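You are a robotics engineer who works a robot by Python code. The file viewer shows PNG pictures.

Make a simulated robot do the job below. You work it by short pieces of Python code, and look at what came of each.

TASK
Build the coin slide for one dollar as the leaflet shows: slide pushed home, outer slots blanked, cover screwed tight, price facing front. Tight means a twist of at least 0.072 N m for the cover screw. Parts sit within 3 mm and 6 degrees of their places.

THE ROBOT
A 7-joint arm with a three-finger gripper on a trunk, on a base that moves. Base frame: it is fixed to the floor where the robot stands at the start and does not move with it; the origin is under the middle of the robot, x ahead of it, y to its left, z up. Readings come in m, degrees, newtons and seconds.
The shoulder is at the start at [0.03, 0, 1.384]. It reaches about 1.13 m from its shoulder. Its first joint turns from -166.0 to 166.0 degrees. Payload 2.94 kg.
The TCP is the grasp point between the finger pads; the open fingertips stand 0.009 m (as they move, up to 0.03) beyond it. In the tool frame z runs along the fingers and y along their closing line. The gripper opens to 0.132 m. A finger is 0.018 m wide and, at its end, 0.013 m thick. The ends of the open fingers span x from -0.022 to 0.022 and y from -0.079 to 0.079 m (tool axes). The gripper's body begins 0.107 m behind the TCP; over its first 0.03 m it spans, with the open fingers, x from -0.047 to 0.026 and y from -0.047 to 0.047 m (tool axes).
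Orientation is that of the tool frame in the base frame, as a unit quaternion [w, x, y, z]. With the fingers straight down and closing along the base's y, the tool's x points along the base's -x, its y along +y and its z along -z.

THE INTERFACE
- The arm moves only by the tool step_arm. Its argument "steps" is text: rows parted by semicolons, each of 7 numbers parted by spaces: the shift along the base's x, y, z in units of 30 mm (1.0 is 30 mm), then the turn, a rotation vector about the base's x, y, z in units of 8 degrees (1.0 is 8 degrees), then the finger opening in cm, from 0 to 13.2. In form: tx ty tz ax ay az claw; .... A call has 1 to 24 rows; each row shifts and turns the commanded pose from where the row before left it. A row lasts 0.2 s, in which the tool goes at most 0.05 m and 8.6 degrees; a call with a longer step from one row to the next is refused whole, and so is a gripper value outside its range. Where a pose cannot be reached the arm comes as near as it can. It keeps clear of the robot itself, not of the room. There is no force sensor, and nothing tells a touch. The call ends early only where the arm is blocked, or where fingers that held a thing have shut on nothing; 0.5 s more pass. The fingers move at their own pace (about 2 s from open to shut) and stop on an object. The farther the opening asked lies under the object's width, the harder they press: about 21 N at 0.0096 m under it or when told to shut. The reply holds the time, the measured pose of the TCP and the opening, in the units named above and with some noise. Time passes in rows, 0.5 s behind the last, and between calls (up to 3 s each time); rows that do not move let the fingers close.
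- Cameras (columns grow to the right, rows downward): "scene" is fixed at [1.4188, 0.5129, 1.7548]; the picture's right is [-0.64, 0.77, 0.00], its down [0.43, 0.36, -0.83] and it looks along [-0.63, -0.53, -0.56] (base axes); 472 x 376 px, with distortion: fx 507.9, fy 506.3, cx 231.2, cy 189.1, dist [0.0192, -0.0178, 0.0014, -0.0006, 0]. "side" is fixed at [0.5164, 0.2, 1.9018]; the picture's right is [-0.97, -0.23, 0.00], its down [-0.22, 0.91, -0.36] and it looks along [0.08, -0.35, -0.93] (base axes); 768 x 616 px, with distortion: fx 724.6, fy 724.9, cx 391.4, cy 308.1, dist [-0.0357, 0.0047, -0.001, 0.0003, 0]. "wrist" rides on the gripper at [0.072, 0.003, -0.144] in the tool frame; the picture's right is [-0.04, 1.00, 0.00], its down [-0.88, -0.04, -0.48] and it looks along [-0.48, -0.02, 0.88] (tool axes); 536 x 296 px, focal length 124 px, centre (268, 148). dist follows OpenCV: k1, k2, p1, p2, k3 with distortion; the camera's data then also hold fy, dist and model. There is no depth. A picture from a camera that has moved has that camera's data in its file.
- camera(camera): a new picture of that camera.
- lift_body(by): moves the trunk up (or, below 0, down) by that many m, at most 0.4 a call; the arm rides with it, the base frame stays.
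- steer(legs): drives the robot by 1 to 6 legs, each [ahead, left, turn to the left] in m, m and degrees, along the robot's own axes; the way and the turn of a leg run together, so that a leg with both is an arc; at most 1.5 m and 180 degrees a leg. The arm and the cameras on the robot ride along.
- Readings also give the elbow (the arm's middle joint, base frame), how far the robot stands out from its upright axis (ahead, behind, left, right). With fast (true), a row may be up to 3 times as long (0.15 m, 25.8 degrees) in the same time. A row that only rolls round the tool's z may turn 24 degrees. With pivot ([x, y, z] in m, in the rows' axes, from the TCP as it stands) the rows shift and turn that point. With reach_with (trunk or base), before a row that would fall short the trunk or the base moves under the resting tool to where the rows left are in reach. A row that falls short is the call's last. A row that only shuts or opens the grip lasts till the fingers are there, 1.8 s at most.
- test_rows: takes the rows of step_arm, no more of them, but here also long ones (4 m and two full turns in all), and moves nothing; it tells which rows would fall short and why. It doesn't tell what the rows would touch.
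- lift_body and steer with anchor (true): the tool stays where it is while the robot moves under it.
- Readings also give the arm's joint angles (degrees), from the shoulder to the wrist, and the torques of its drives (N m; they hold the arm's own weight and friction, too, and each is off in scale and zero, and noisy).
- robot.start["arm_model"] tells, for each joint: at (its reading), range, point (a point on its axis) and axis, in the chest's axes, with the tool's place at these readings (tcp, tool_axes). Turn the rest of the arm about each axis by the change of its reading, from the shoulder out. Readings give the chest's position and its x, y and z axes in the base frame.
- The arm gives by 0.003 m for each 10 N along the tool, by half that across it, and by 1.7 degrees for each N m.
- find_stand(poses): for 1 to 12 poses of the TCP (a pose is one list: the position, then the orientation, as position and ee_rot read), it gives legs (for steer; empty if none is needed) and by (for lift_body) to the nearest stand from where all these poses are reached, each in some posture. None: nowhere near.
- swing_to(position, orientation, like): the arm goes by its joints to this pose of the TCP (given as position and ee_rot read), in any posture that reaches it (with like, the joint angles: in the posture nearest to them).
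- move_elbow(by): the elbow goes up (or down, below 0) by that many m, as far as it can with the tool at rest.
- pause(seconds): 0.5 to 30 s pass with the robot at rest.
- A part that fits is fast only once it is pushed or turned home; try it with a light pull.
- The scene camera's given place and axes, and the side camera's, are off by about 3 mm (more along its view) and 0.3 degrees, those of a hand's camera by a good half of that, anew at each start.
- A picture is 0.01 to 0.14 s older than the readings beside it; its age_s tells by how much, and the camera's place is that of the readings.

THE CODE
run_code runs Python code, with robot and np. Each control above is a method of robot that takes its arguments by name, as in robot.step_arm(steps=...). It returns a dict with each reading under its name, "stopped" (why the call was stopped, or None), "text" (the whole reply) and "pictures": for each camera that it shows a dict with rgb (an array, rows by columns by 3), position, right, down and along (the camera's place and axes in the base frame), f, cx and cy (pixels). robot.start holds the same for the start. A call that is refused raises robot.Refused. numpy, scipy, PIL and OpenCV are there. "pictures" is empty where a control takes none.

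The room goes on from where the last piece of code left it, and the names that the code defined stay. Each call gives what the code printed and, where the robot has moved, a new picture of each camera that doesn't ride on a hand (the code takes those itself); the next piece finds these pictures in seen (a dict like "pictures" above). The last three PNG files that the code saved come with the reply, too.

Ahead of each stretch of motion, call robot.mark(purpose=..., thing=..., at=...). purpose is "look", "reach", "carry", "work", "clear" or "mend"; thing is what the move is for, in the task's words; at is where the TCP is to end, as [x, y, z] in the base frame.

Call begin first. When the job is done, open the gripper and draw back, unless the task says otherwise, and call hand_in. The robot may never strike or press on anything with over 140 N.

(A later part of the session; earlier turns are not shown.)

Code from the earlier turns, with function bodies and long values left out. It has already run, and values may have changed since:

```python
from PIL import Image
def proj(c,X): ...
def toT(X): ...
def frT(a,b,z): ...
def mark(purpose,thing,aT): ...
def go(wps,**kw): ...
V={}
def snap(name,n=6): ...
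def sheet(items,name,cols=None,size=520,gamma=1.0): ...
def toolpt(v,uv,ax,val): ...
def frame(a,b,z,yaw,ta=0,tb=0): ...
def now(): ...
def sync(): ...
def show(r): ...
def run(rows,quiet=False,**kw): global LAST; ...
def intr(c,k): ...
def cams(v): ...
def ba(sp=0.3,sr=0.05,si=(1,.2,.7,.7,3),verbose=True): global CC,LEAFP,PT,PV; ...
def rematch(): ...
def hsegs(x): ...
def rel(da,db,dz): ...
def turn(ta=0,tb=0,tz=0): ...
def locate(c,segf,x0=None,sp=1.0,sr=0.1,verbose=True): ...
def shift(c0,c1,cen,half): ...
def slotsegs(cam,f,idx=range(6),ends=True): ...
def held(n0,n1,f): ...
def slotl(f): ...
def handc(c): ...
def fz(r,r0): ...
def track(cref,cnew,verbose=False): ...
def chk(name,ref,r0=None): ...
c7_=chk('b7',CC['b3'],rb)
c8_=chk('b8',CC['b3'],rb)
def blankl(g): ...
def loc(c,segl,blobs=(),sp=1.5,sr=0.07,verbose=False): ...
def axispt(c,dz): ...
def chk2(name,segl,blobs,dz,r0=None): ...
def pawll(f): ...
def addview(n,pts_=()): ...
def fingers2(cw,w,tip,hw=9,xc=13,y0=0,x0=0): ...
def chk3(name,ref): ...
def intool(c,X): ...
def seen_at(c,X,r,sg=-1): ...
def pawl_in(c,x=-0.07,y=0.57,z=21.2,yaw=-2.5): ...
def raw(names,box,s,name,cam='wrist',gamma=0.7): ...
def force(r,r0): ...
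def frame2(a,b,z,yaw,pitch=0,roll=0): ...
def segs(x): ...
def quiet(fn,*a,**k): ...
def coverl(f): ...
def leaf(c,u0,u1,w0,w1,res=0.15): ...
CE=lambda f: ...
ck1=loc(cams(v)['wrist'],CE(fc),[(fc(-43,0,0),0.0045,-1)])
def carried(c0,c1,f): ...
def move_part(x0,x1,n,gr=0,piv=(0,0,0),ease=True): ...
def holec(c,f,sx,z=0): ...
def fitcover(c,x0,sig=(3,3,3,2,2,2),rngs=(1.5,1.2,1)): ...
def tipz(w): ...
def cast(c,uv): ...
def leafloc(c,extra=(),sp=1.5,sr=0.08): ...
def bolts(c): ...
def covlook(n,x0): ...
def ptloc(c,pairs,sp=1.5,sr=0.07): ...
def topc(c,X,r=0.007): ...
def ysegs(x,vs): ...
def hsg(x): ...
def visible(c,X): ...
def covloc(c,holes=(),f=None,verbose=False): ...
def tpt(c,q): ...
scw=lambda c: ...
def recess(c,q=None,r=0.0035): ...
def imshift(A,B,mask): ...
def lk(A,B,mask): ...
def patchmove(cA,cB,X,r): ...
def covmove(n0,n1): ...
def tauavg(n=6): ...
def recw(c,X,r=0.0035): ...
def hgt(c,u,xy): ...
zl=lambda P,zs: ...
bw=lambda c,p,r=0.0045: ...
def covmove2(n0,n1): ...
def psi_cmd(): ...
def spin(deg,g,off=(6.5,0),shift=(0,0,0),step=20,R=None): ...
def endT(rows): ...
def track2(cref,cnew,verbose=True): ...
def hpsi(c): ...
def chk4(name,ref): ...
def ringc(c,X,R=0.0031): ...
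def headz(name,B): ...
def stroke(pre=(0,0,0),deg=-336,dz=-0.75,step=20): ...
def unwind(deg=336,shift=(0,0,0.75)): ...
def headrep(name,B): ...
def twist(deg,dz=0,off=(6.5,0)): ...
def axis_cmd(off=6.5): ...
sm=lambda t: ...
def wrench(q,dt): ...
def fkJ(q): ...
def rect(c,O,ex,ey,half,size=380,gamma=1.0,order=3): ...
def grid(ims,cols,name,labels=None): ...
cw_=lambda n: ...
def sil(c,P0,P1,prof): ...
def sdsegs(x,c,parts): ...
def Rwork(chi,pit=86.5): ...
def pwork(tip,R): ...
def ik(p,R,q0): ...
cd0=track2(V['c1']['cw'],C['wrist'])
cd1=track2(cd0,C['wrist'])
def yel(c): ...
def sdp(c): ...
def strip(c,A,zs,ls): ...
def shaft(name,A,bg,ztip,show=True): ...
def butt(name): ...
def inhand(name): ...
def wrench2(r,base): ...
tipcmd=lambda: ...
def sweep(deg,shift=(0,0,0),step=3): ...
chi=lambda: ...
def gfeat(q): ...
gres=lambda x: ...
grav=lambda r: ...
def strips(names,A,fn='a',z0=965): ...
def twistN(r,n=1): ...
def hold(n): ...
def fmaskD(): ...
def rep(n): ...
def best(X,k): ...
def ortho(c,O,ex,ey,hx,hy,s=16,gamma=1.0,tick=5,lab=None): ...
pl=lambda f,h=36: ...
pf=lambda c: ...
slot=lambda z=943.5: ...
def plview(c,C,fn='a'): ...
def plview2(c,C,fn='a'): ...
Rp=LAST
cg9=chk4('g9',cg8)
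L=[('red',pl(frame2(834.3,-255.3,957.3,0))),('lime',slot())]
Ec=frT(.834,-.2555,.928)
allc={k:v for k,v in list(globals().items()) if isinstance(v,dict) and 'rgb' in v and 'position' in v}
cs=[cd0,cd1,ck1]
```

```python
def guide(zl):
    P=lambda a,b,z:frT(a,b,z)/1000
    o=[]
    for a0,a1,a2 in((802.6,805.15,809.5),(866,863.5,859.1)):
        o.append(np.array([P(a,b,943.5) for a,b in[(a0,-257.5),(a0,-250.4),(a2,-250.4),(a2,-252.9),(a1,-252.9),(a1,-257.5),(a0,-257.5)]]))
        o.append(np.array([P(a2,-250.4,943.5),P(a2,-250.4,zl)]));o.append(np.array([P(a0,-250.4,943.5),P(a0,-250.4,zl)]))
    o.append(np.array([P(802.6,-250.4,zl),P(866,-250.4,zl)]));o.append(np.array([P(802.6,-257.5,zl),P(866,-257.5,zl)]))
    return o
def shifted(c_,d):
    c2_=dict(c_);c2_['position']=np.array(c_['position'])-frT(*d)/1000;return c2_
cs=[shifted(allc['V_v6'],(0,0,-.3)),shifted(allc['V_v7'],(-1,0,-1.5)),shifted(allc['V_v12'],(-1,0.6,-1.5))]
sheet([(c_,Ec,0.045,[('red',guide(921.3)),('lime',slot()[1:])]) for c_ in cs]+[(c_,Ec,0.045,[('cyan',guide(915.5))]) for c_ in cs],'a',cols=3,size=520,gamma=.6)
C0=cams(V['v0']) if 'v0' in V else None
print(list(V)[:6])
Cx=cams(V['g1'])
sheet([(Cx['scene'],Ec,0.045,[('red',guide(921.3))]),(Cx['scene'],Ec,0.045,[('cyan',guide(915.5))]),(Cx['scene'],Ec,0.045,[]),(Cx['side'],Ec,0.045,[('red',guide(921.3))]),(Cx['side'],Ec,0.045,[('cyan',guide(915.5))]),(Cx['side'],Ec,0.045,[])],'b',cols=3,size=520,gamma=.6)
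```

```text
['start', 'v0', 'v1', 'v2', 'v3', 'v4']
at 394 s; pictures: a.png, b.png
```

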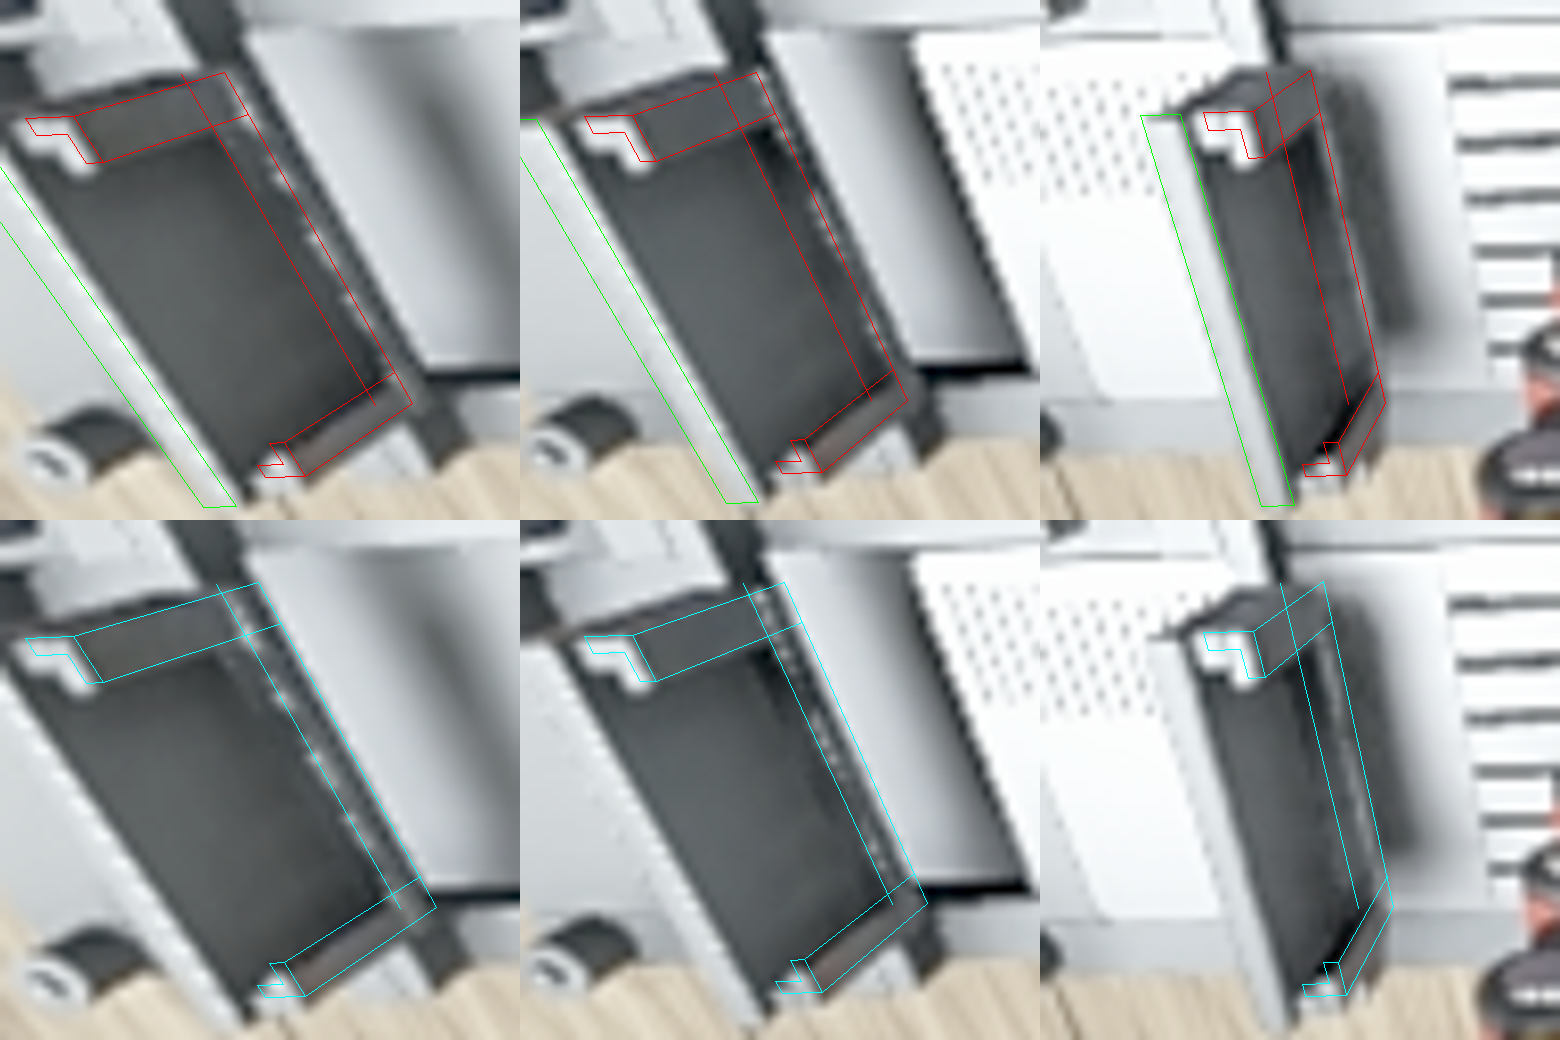

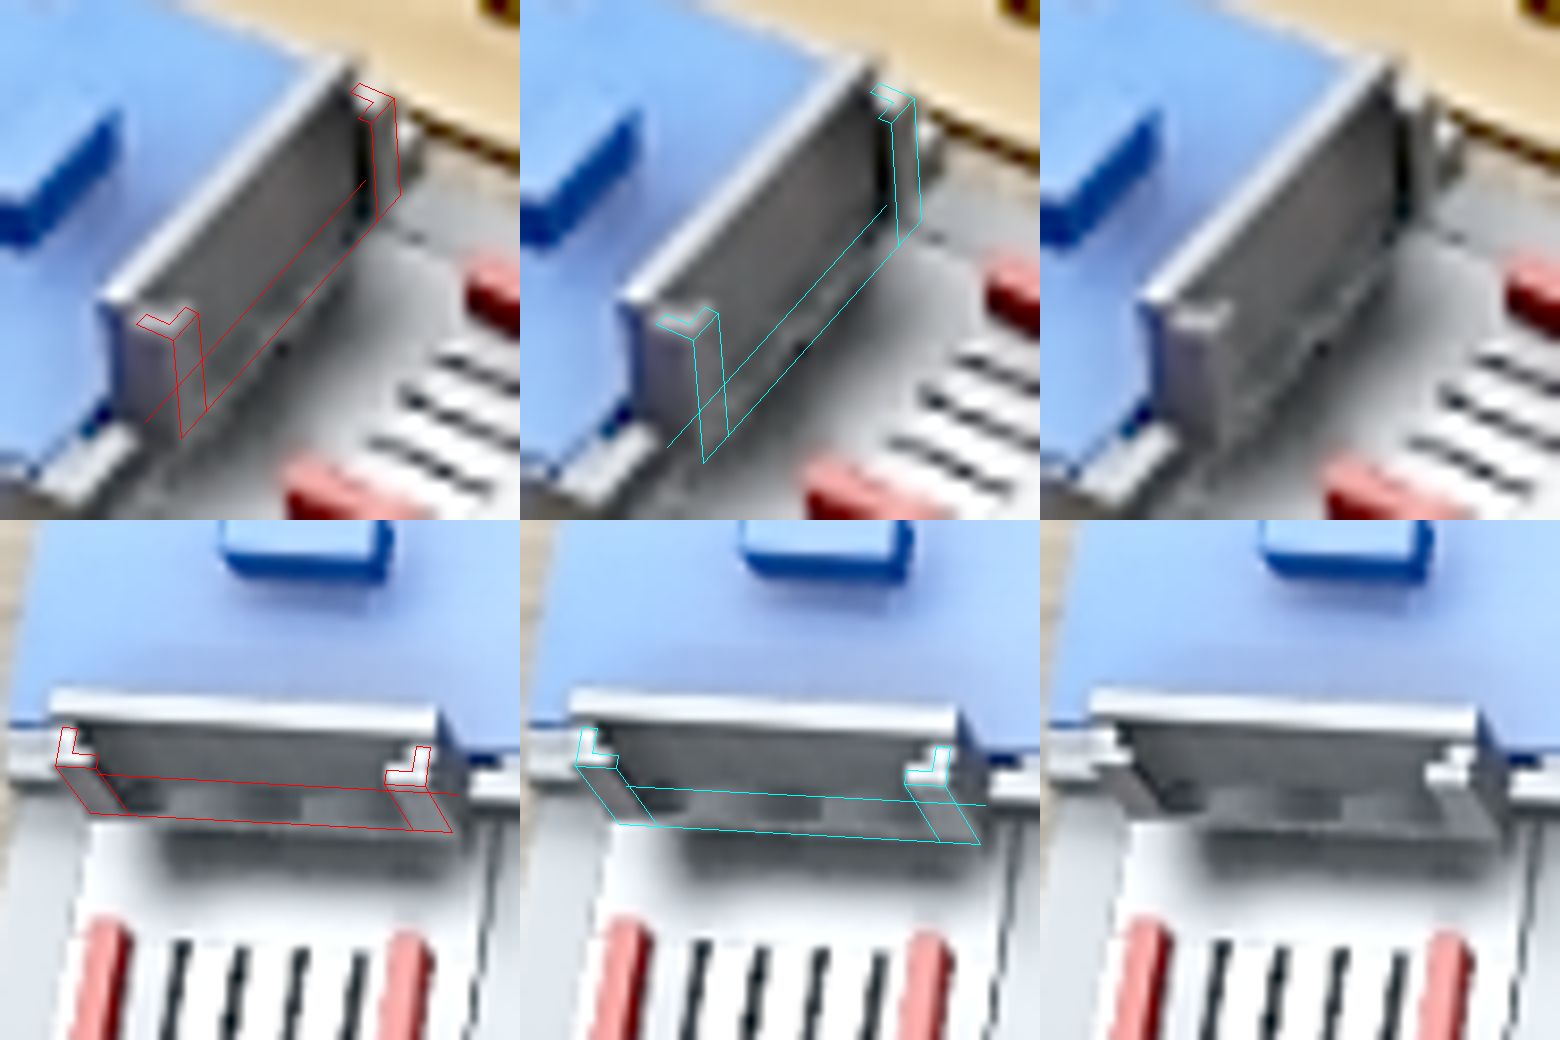

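```python
mark('work','price plate',(.8345,-.2508,.9720))
r=go([((.8345,-.2508,.9720),None,0,0.002)])
cg10=chk4('g10',cg9)
print('F',wrench(r['joint angles'] if 'joint angles' in r else r['joints'],np.array(r['joint torques'])-np.array(Rp['joint torques'])))
print('tip',axispt(cg10,0)[2]-25.3)
```

```text
t 394.9 hand [ 835.36 -251.4   981.51] psi -0.07 zaxis [-0.0027 -0.0018 -1.    ] w 0.0 stop None
   q [-1.1 59.8 -7.2 99.7 -0.2 27.6 -8.9] tau [  0.52 -23.13 -13.31  -6.4    0.21  -1.56  -0.03]
   hand-cmd mm [ 0.86 -0.6   9.51] deg [-0.1   0.15 -0.07]  hand-read [-0.1  0.1  0.5]
track2 201 med 0.02 [ 0.46 -1.04 -0.57  0.1  -0.    0.11]
   TRUE hand [ 834.45 -250.89  981.65] true-cmd [-0.05 -0.09  9.65] psi 0.032 cmd 0.0 grip pt [ 827.92 -250.9   959.16]
F (array([  5.5,  -1.1, -17.8]), array([ 0.1, -0. ,  0.2, -0.3,  0. ,  0. ]))
tip 956.35
at 395 s; pictures: scene, side
```

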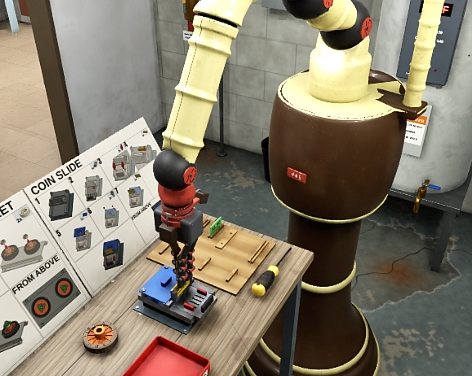

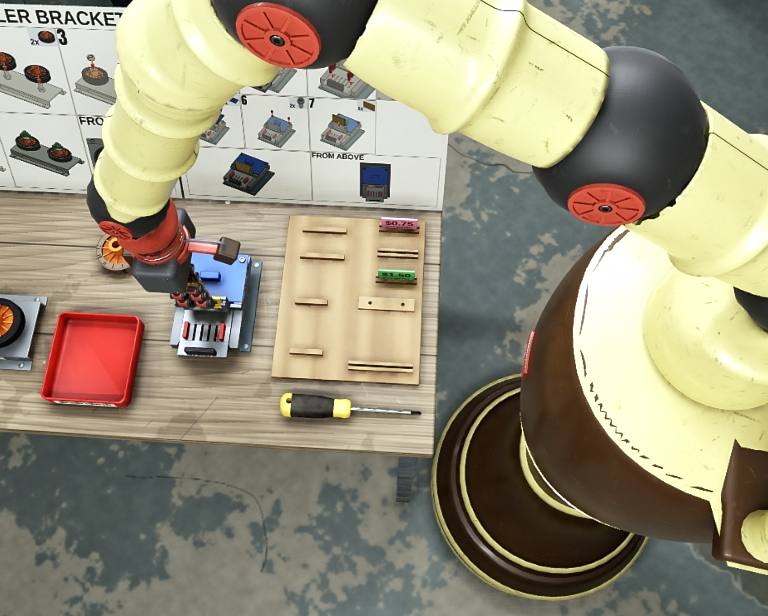

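```python
mark('clear','price plate',(.8345,-.2508,1.125))
r=go([((.8345,-.2508,.998),None,0,0.013),((.8345,-.2508,1.125),None,8.0,0.022)])
v=snap('end',8);C=cams(v)
Eh=frT(.834,-.270,.920)
sheet([(C['side'],Eh,0.105,[]),(C['scene'],Eh,0.105,[])],'a',cols=2,size=780,gamma=.8)
L=[('red',pl(frame2(834.3,-255.3,957,0)))]
sheet([(C['side'],Ec,0.045,L),(C['scene'],Ec,0.05,L),(C['wrist'],Eh,0.105,[]),(C['side'],Ec,0.045,[]),(C['scene'],Ec,0.05,[])],'b',cols=3,size=520,gamma=.8)
im=Image.fromarray(C['side']['rgb']).crop((180,40,450,215)).resize((1485,962),Image.BICUBIC);im.save('c.png')
```

```text
t 397.2 hand [ 835.08 -250.24 1128.33] psi -0.14 zaxis [ 0.0006  0.0046 -1.    ] w 0.0795 stop None
   q [ -1.1  45.5  -9.1 104.3   0.4  38.9  -9.5] tau [  0.18 -29.02 -18.53  -9.31   0.15   0.22  -0.01]
   hand-cmd mm [0.58 0.56 3.33] deg [ 0.26 -0.03 -0.14]  hand-read [1.1 0.6 1.2]
at 397 s; pictures: scene, side, a.png, b.png, c.png
```

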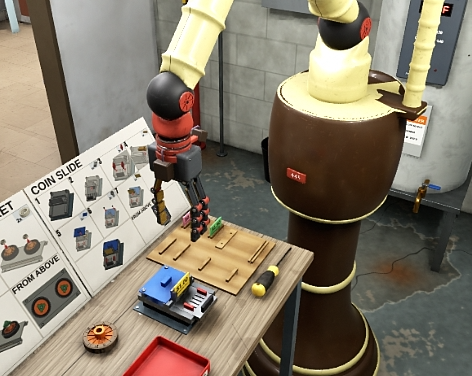

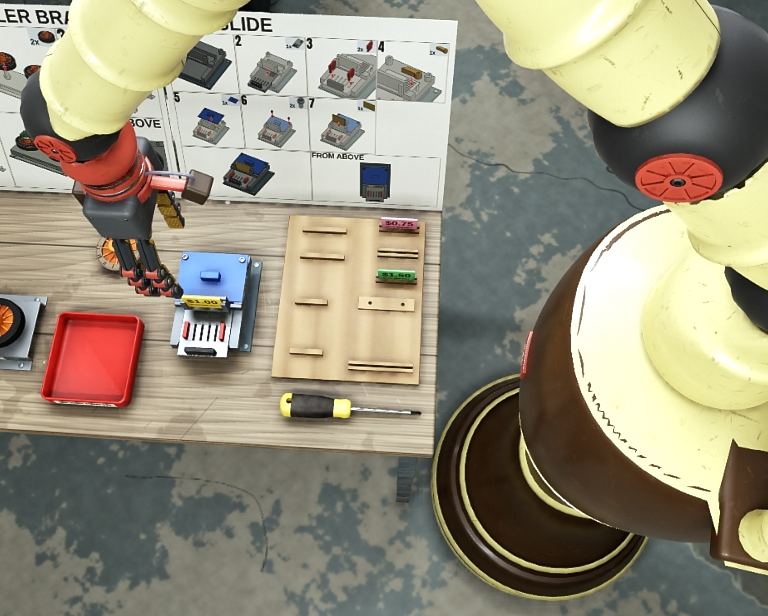

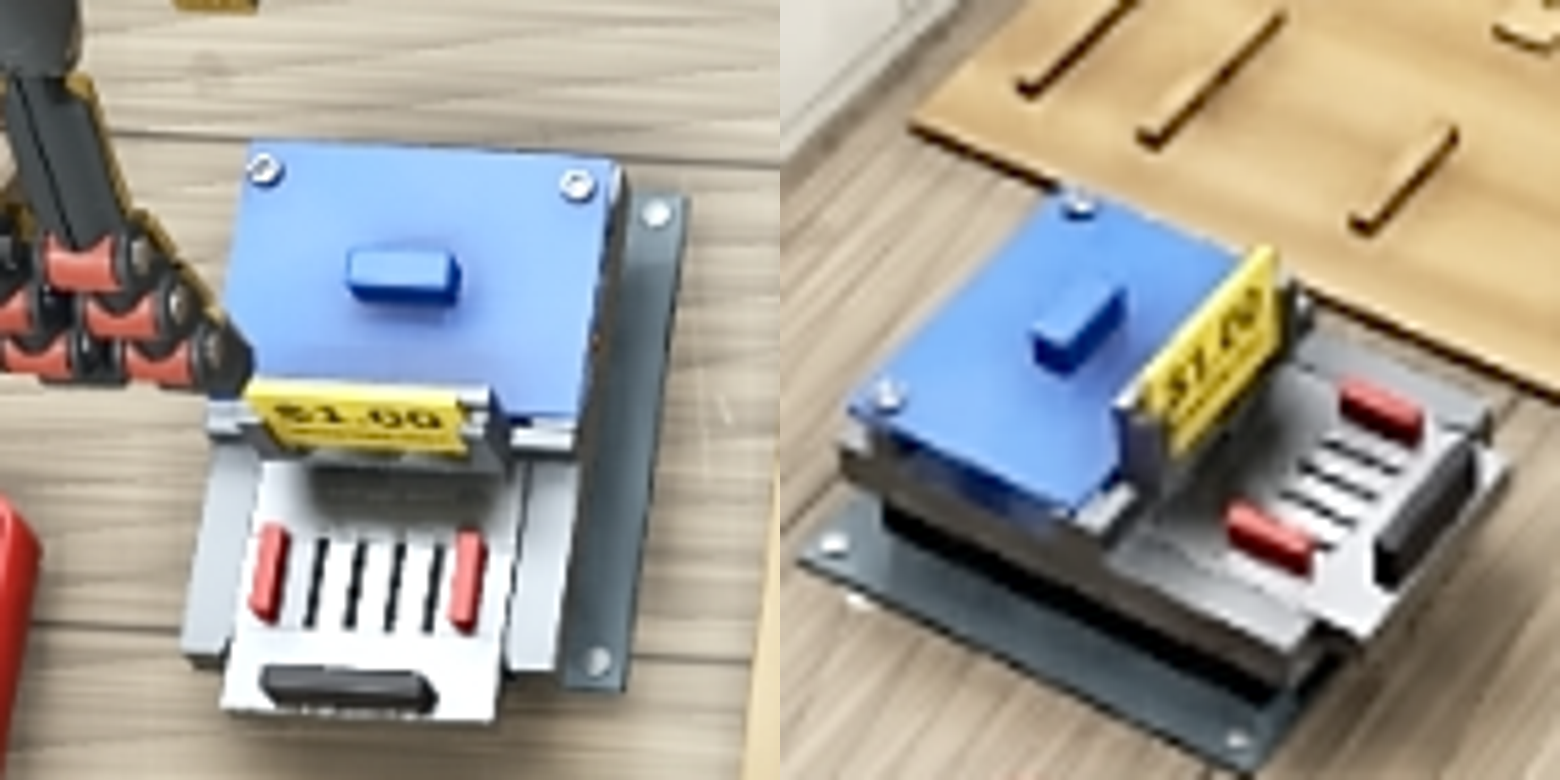

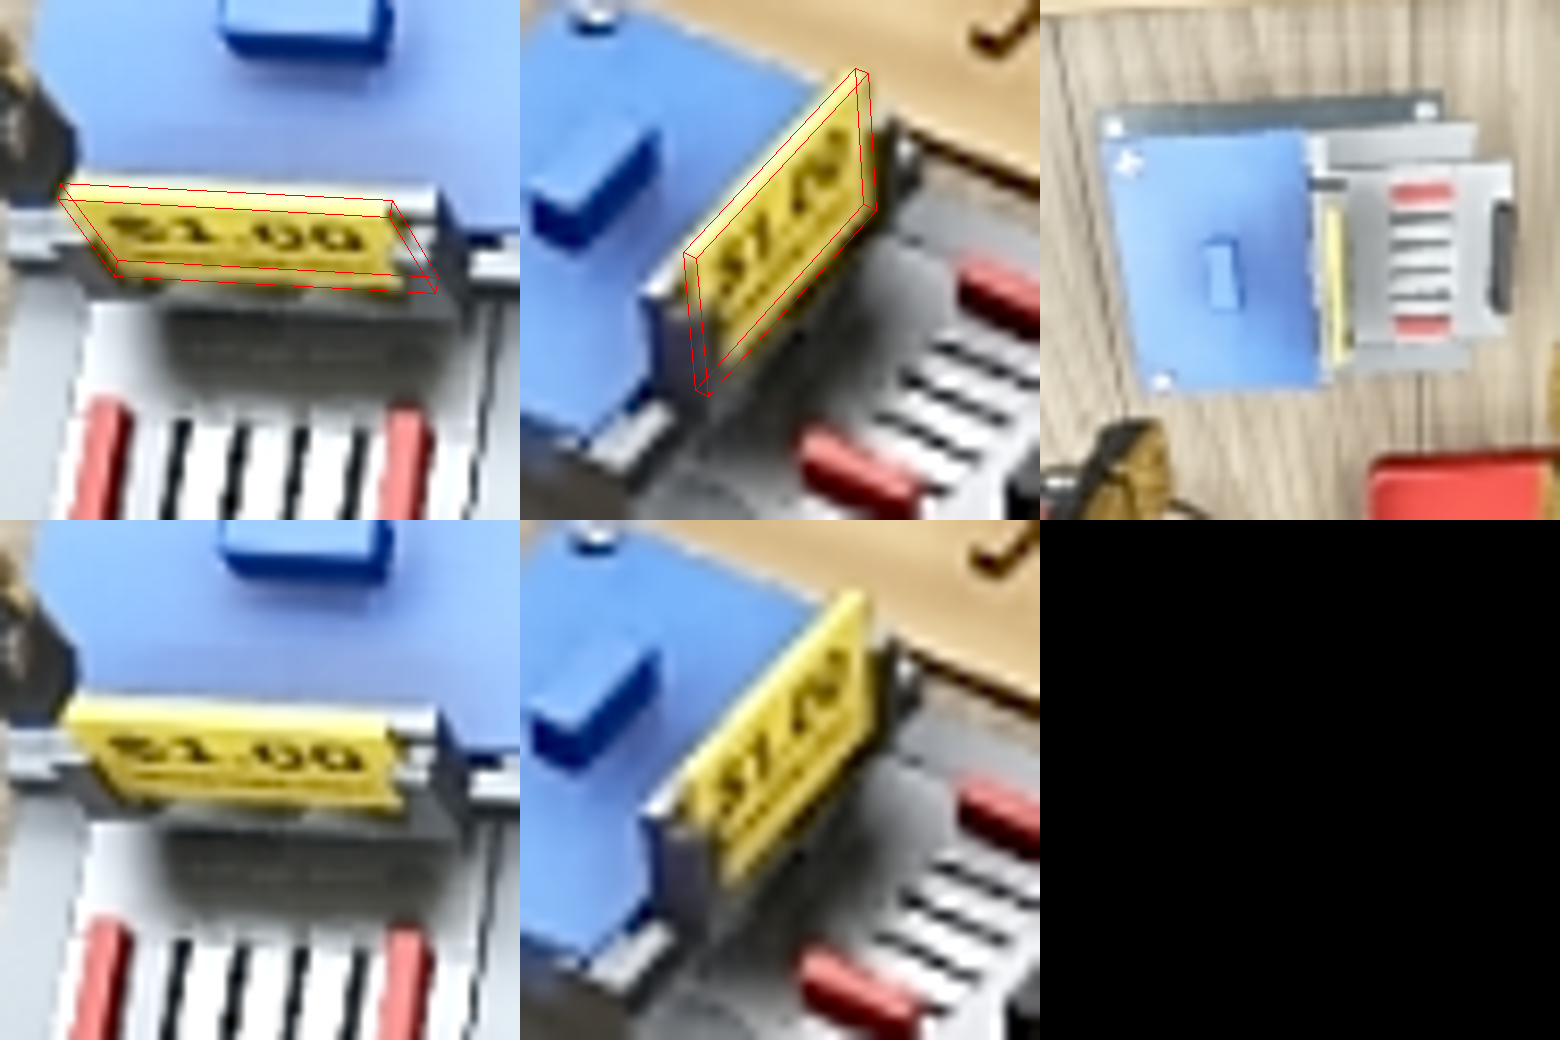

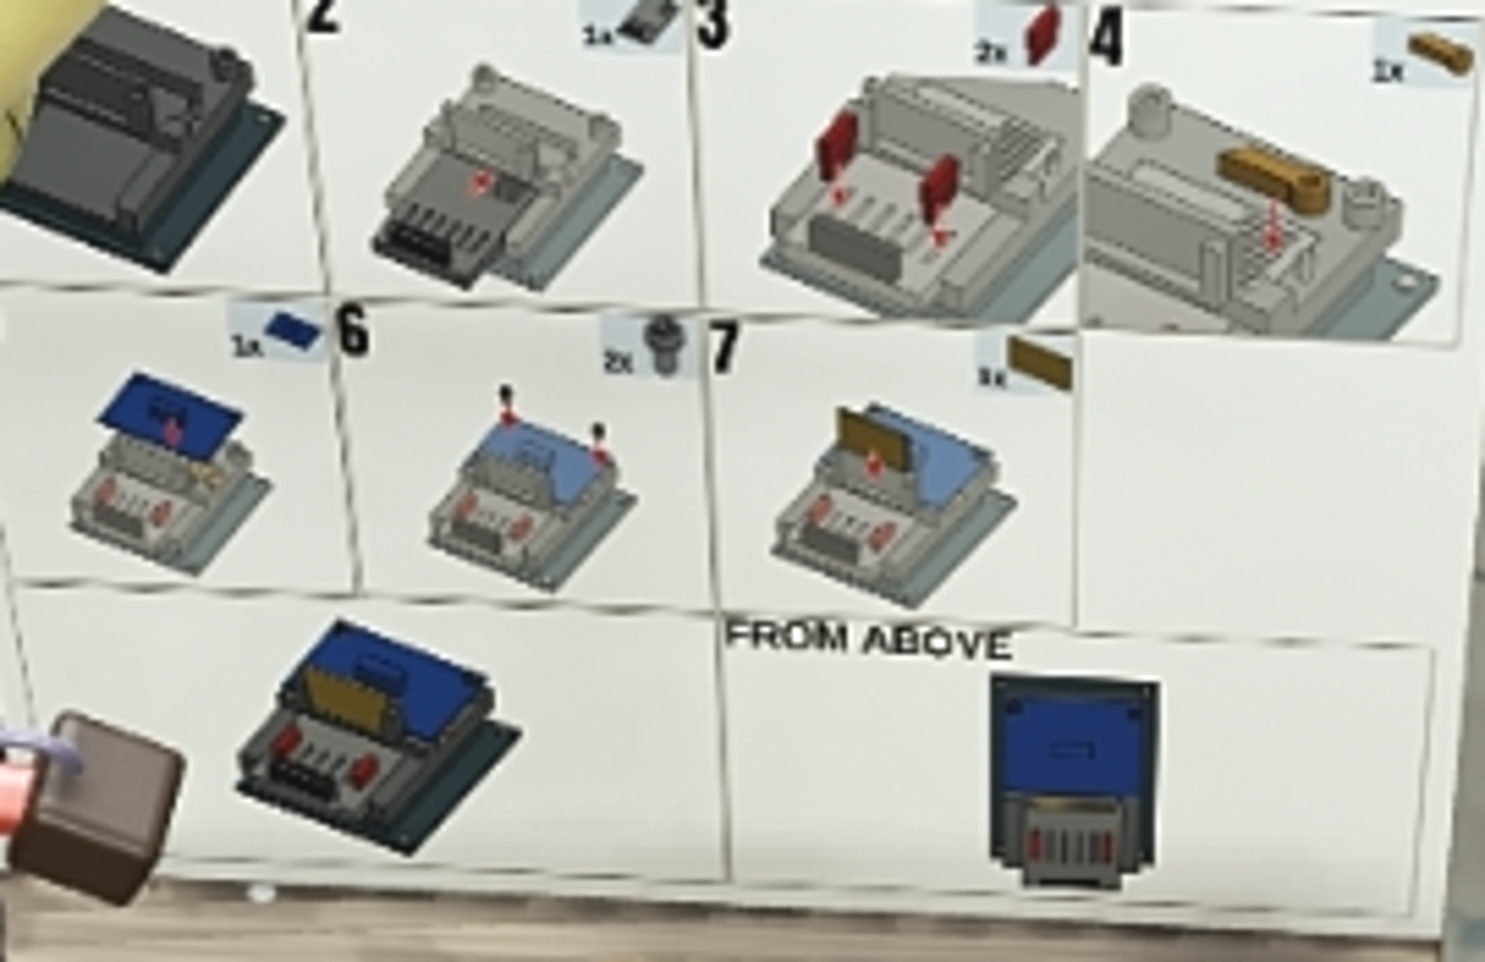

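```python
import cv2
A=V['start']['side']['rgb'].astype(float);B=V['end']['side']['rgb'].astype(float)
D=np.clip(np.abs(A-B)*3,0,255).astype(np.uint8)
box=(0,190,450,460);im=Image.new('RGB',(1500,900))
for i,x in enumerate((A.astype(np.uint8),B.astype(np.uint8),D)): im.paste(Image.fromarray(x).crop(box).resize((750,450),Image.BICUBIC),((i%2)*750,(i//2)*450))
A2=V['b0']['side']['rgb'].astype(float);D2=np.clip(np.abs(A2-B)*3,0,255).astype(np.uint8)
im.paste(Image.fromarray(D2).crop((110,245,310,365)).resize((750,450),Image.BICUBIC),(750,450));im.save('a.png')
for k in ('b0','g1','end'):
    g=V[k]['side']['rgb'].astype(float).mean(2)[342:364,190:212].mean(1);print(k,g.round(0))
```

```text
b0 [255. 255. 255. 255. 255. 196.  82.  98.  95.  83.  36.  26.  35. 100. 101.  61.  62.  74.  69.  61.  63.  68.]
g1 [254. 254. 254. 255. 255. 185.  78.  99.  96.  81.  33.  26.  36. 100.  95.  60.  62.  74.  69.  61.  63.  68.]
end [254. 254. 254. 254. 255. 182.  74.  95.  92.  78.  33.  26.  36. 100.  95.  61.  62.  74.  69.  61.  63.  68.]
at 397 s; pictures: a.png
```

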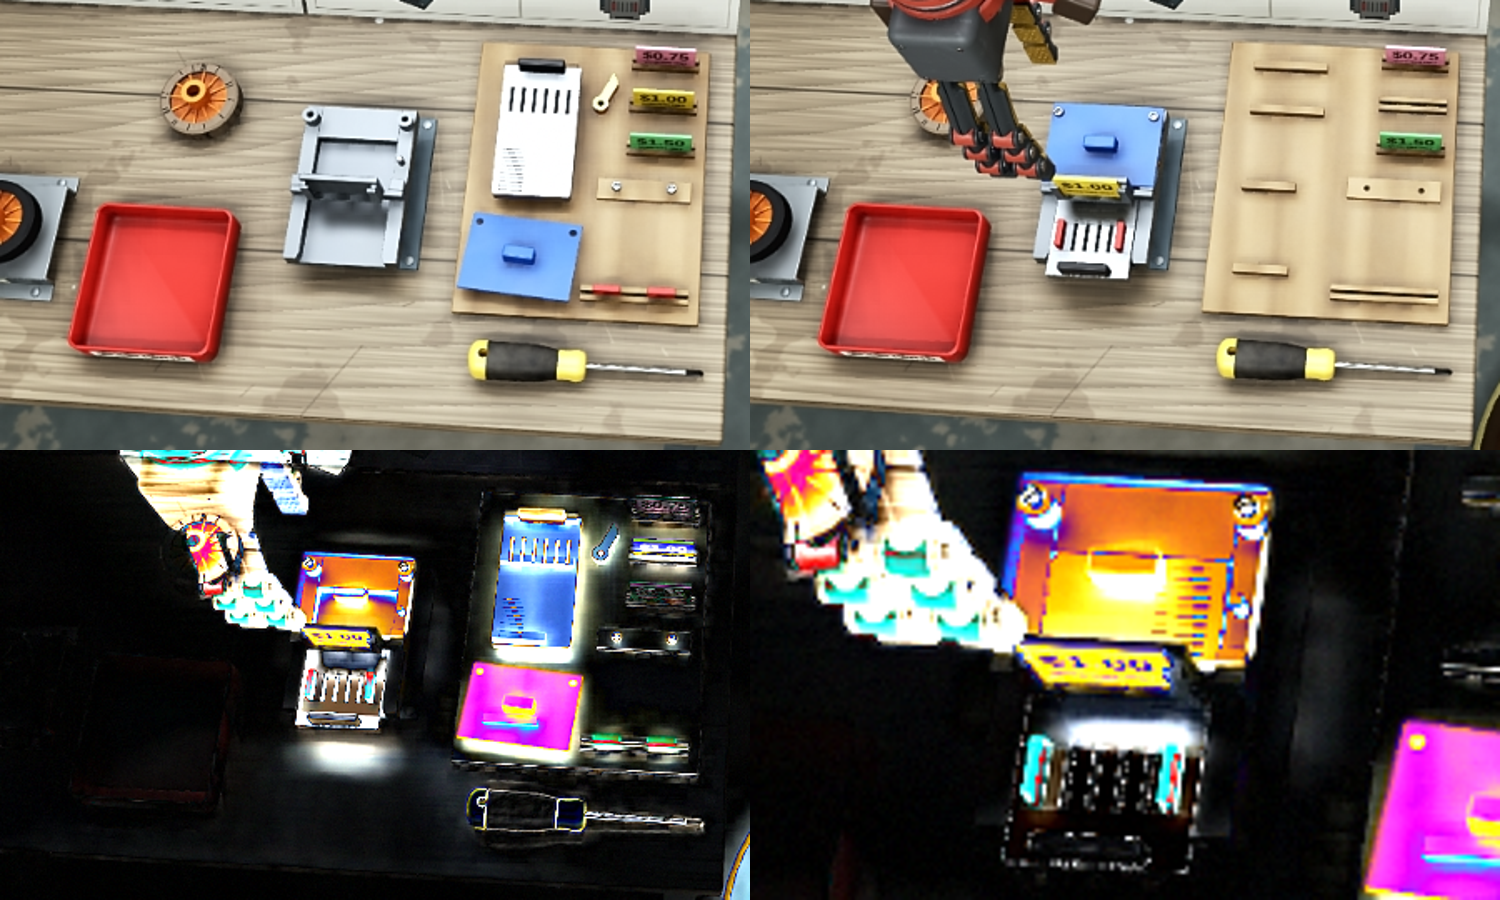

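Request:
hand_in()

```text
Handed in.
```

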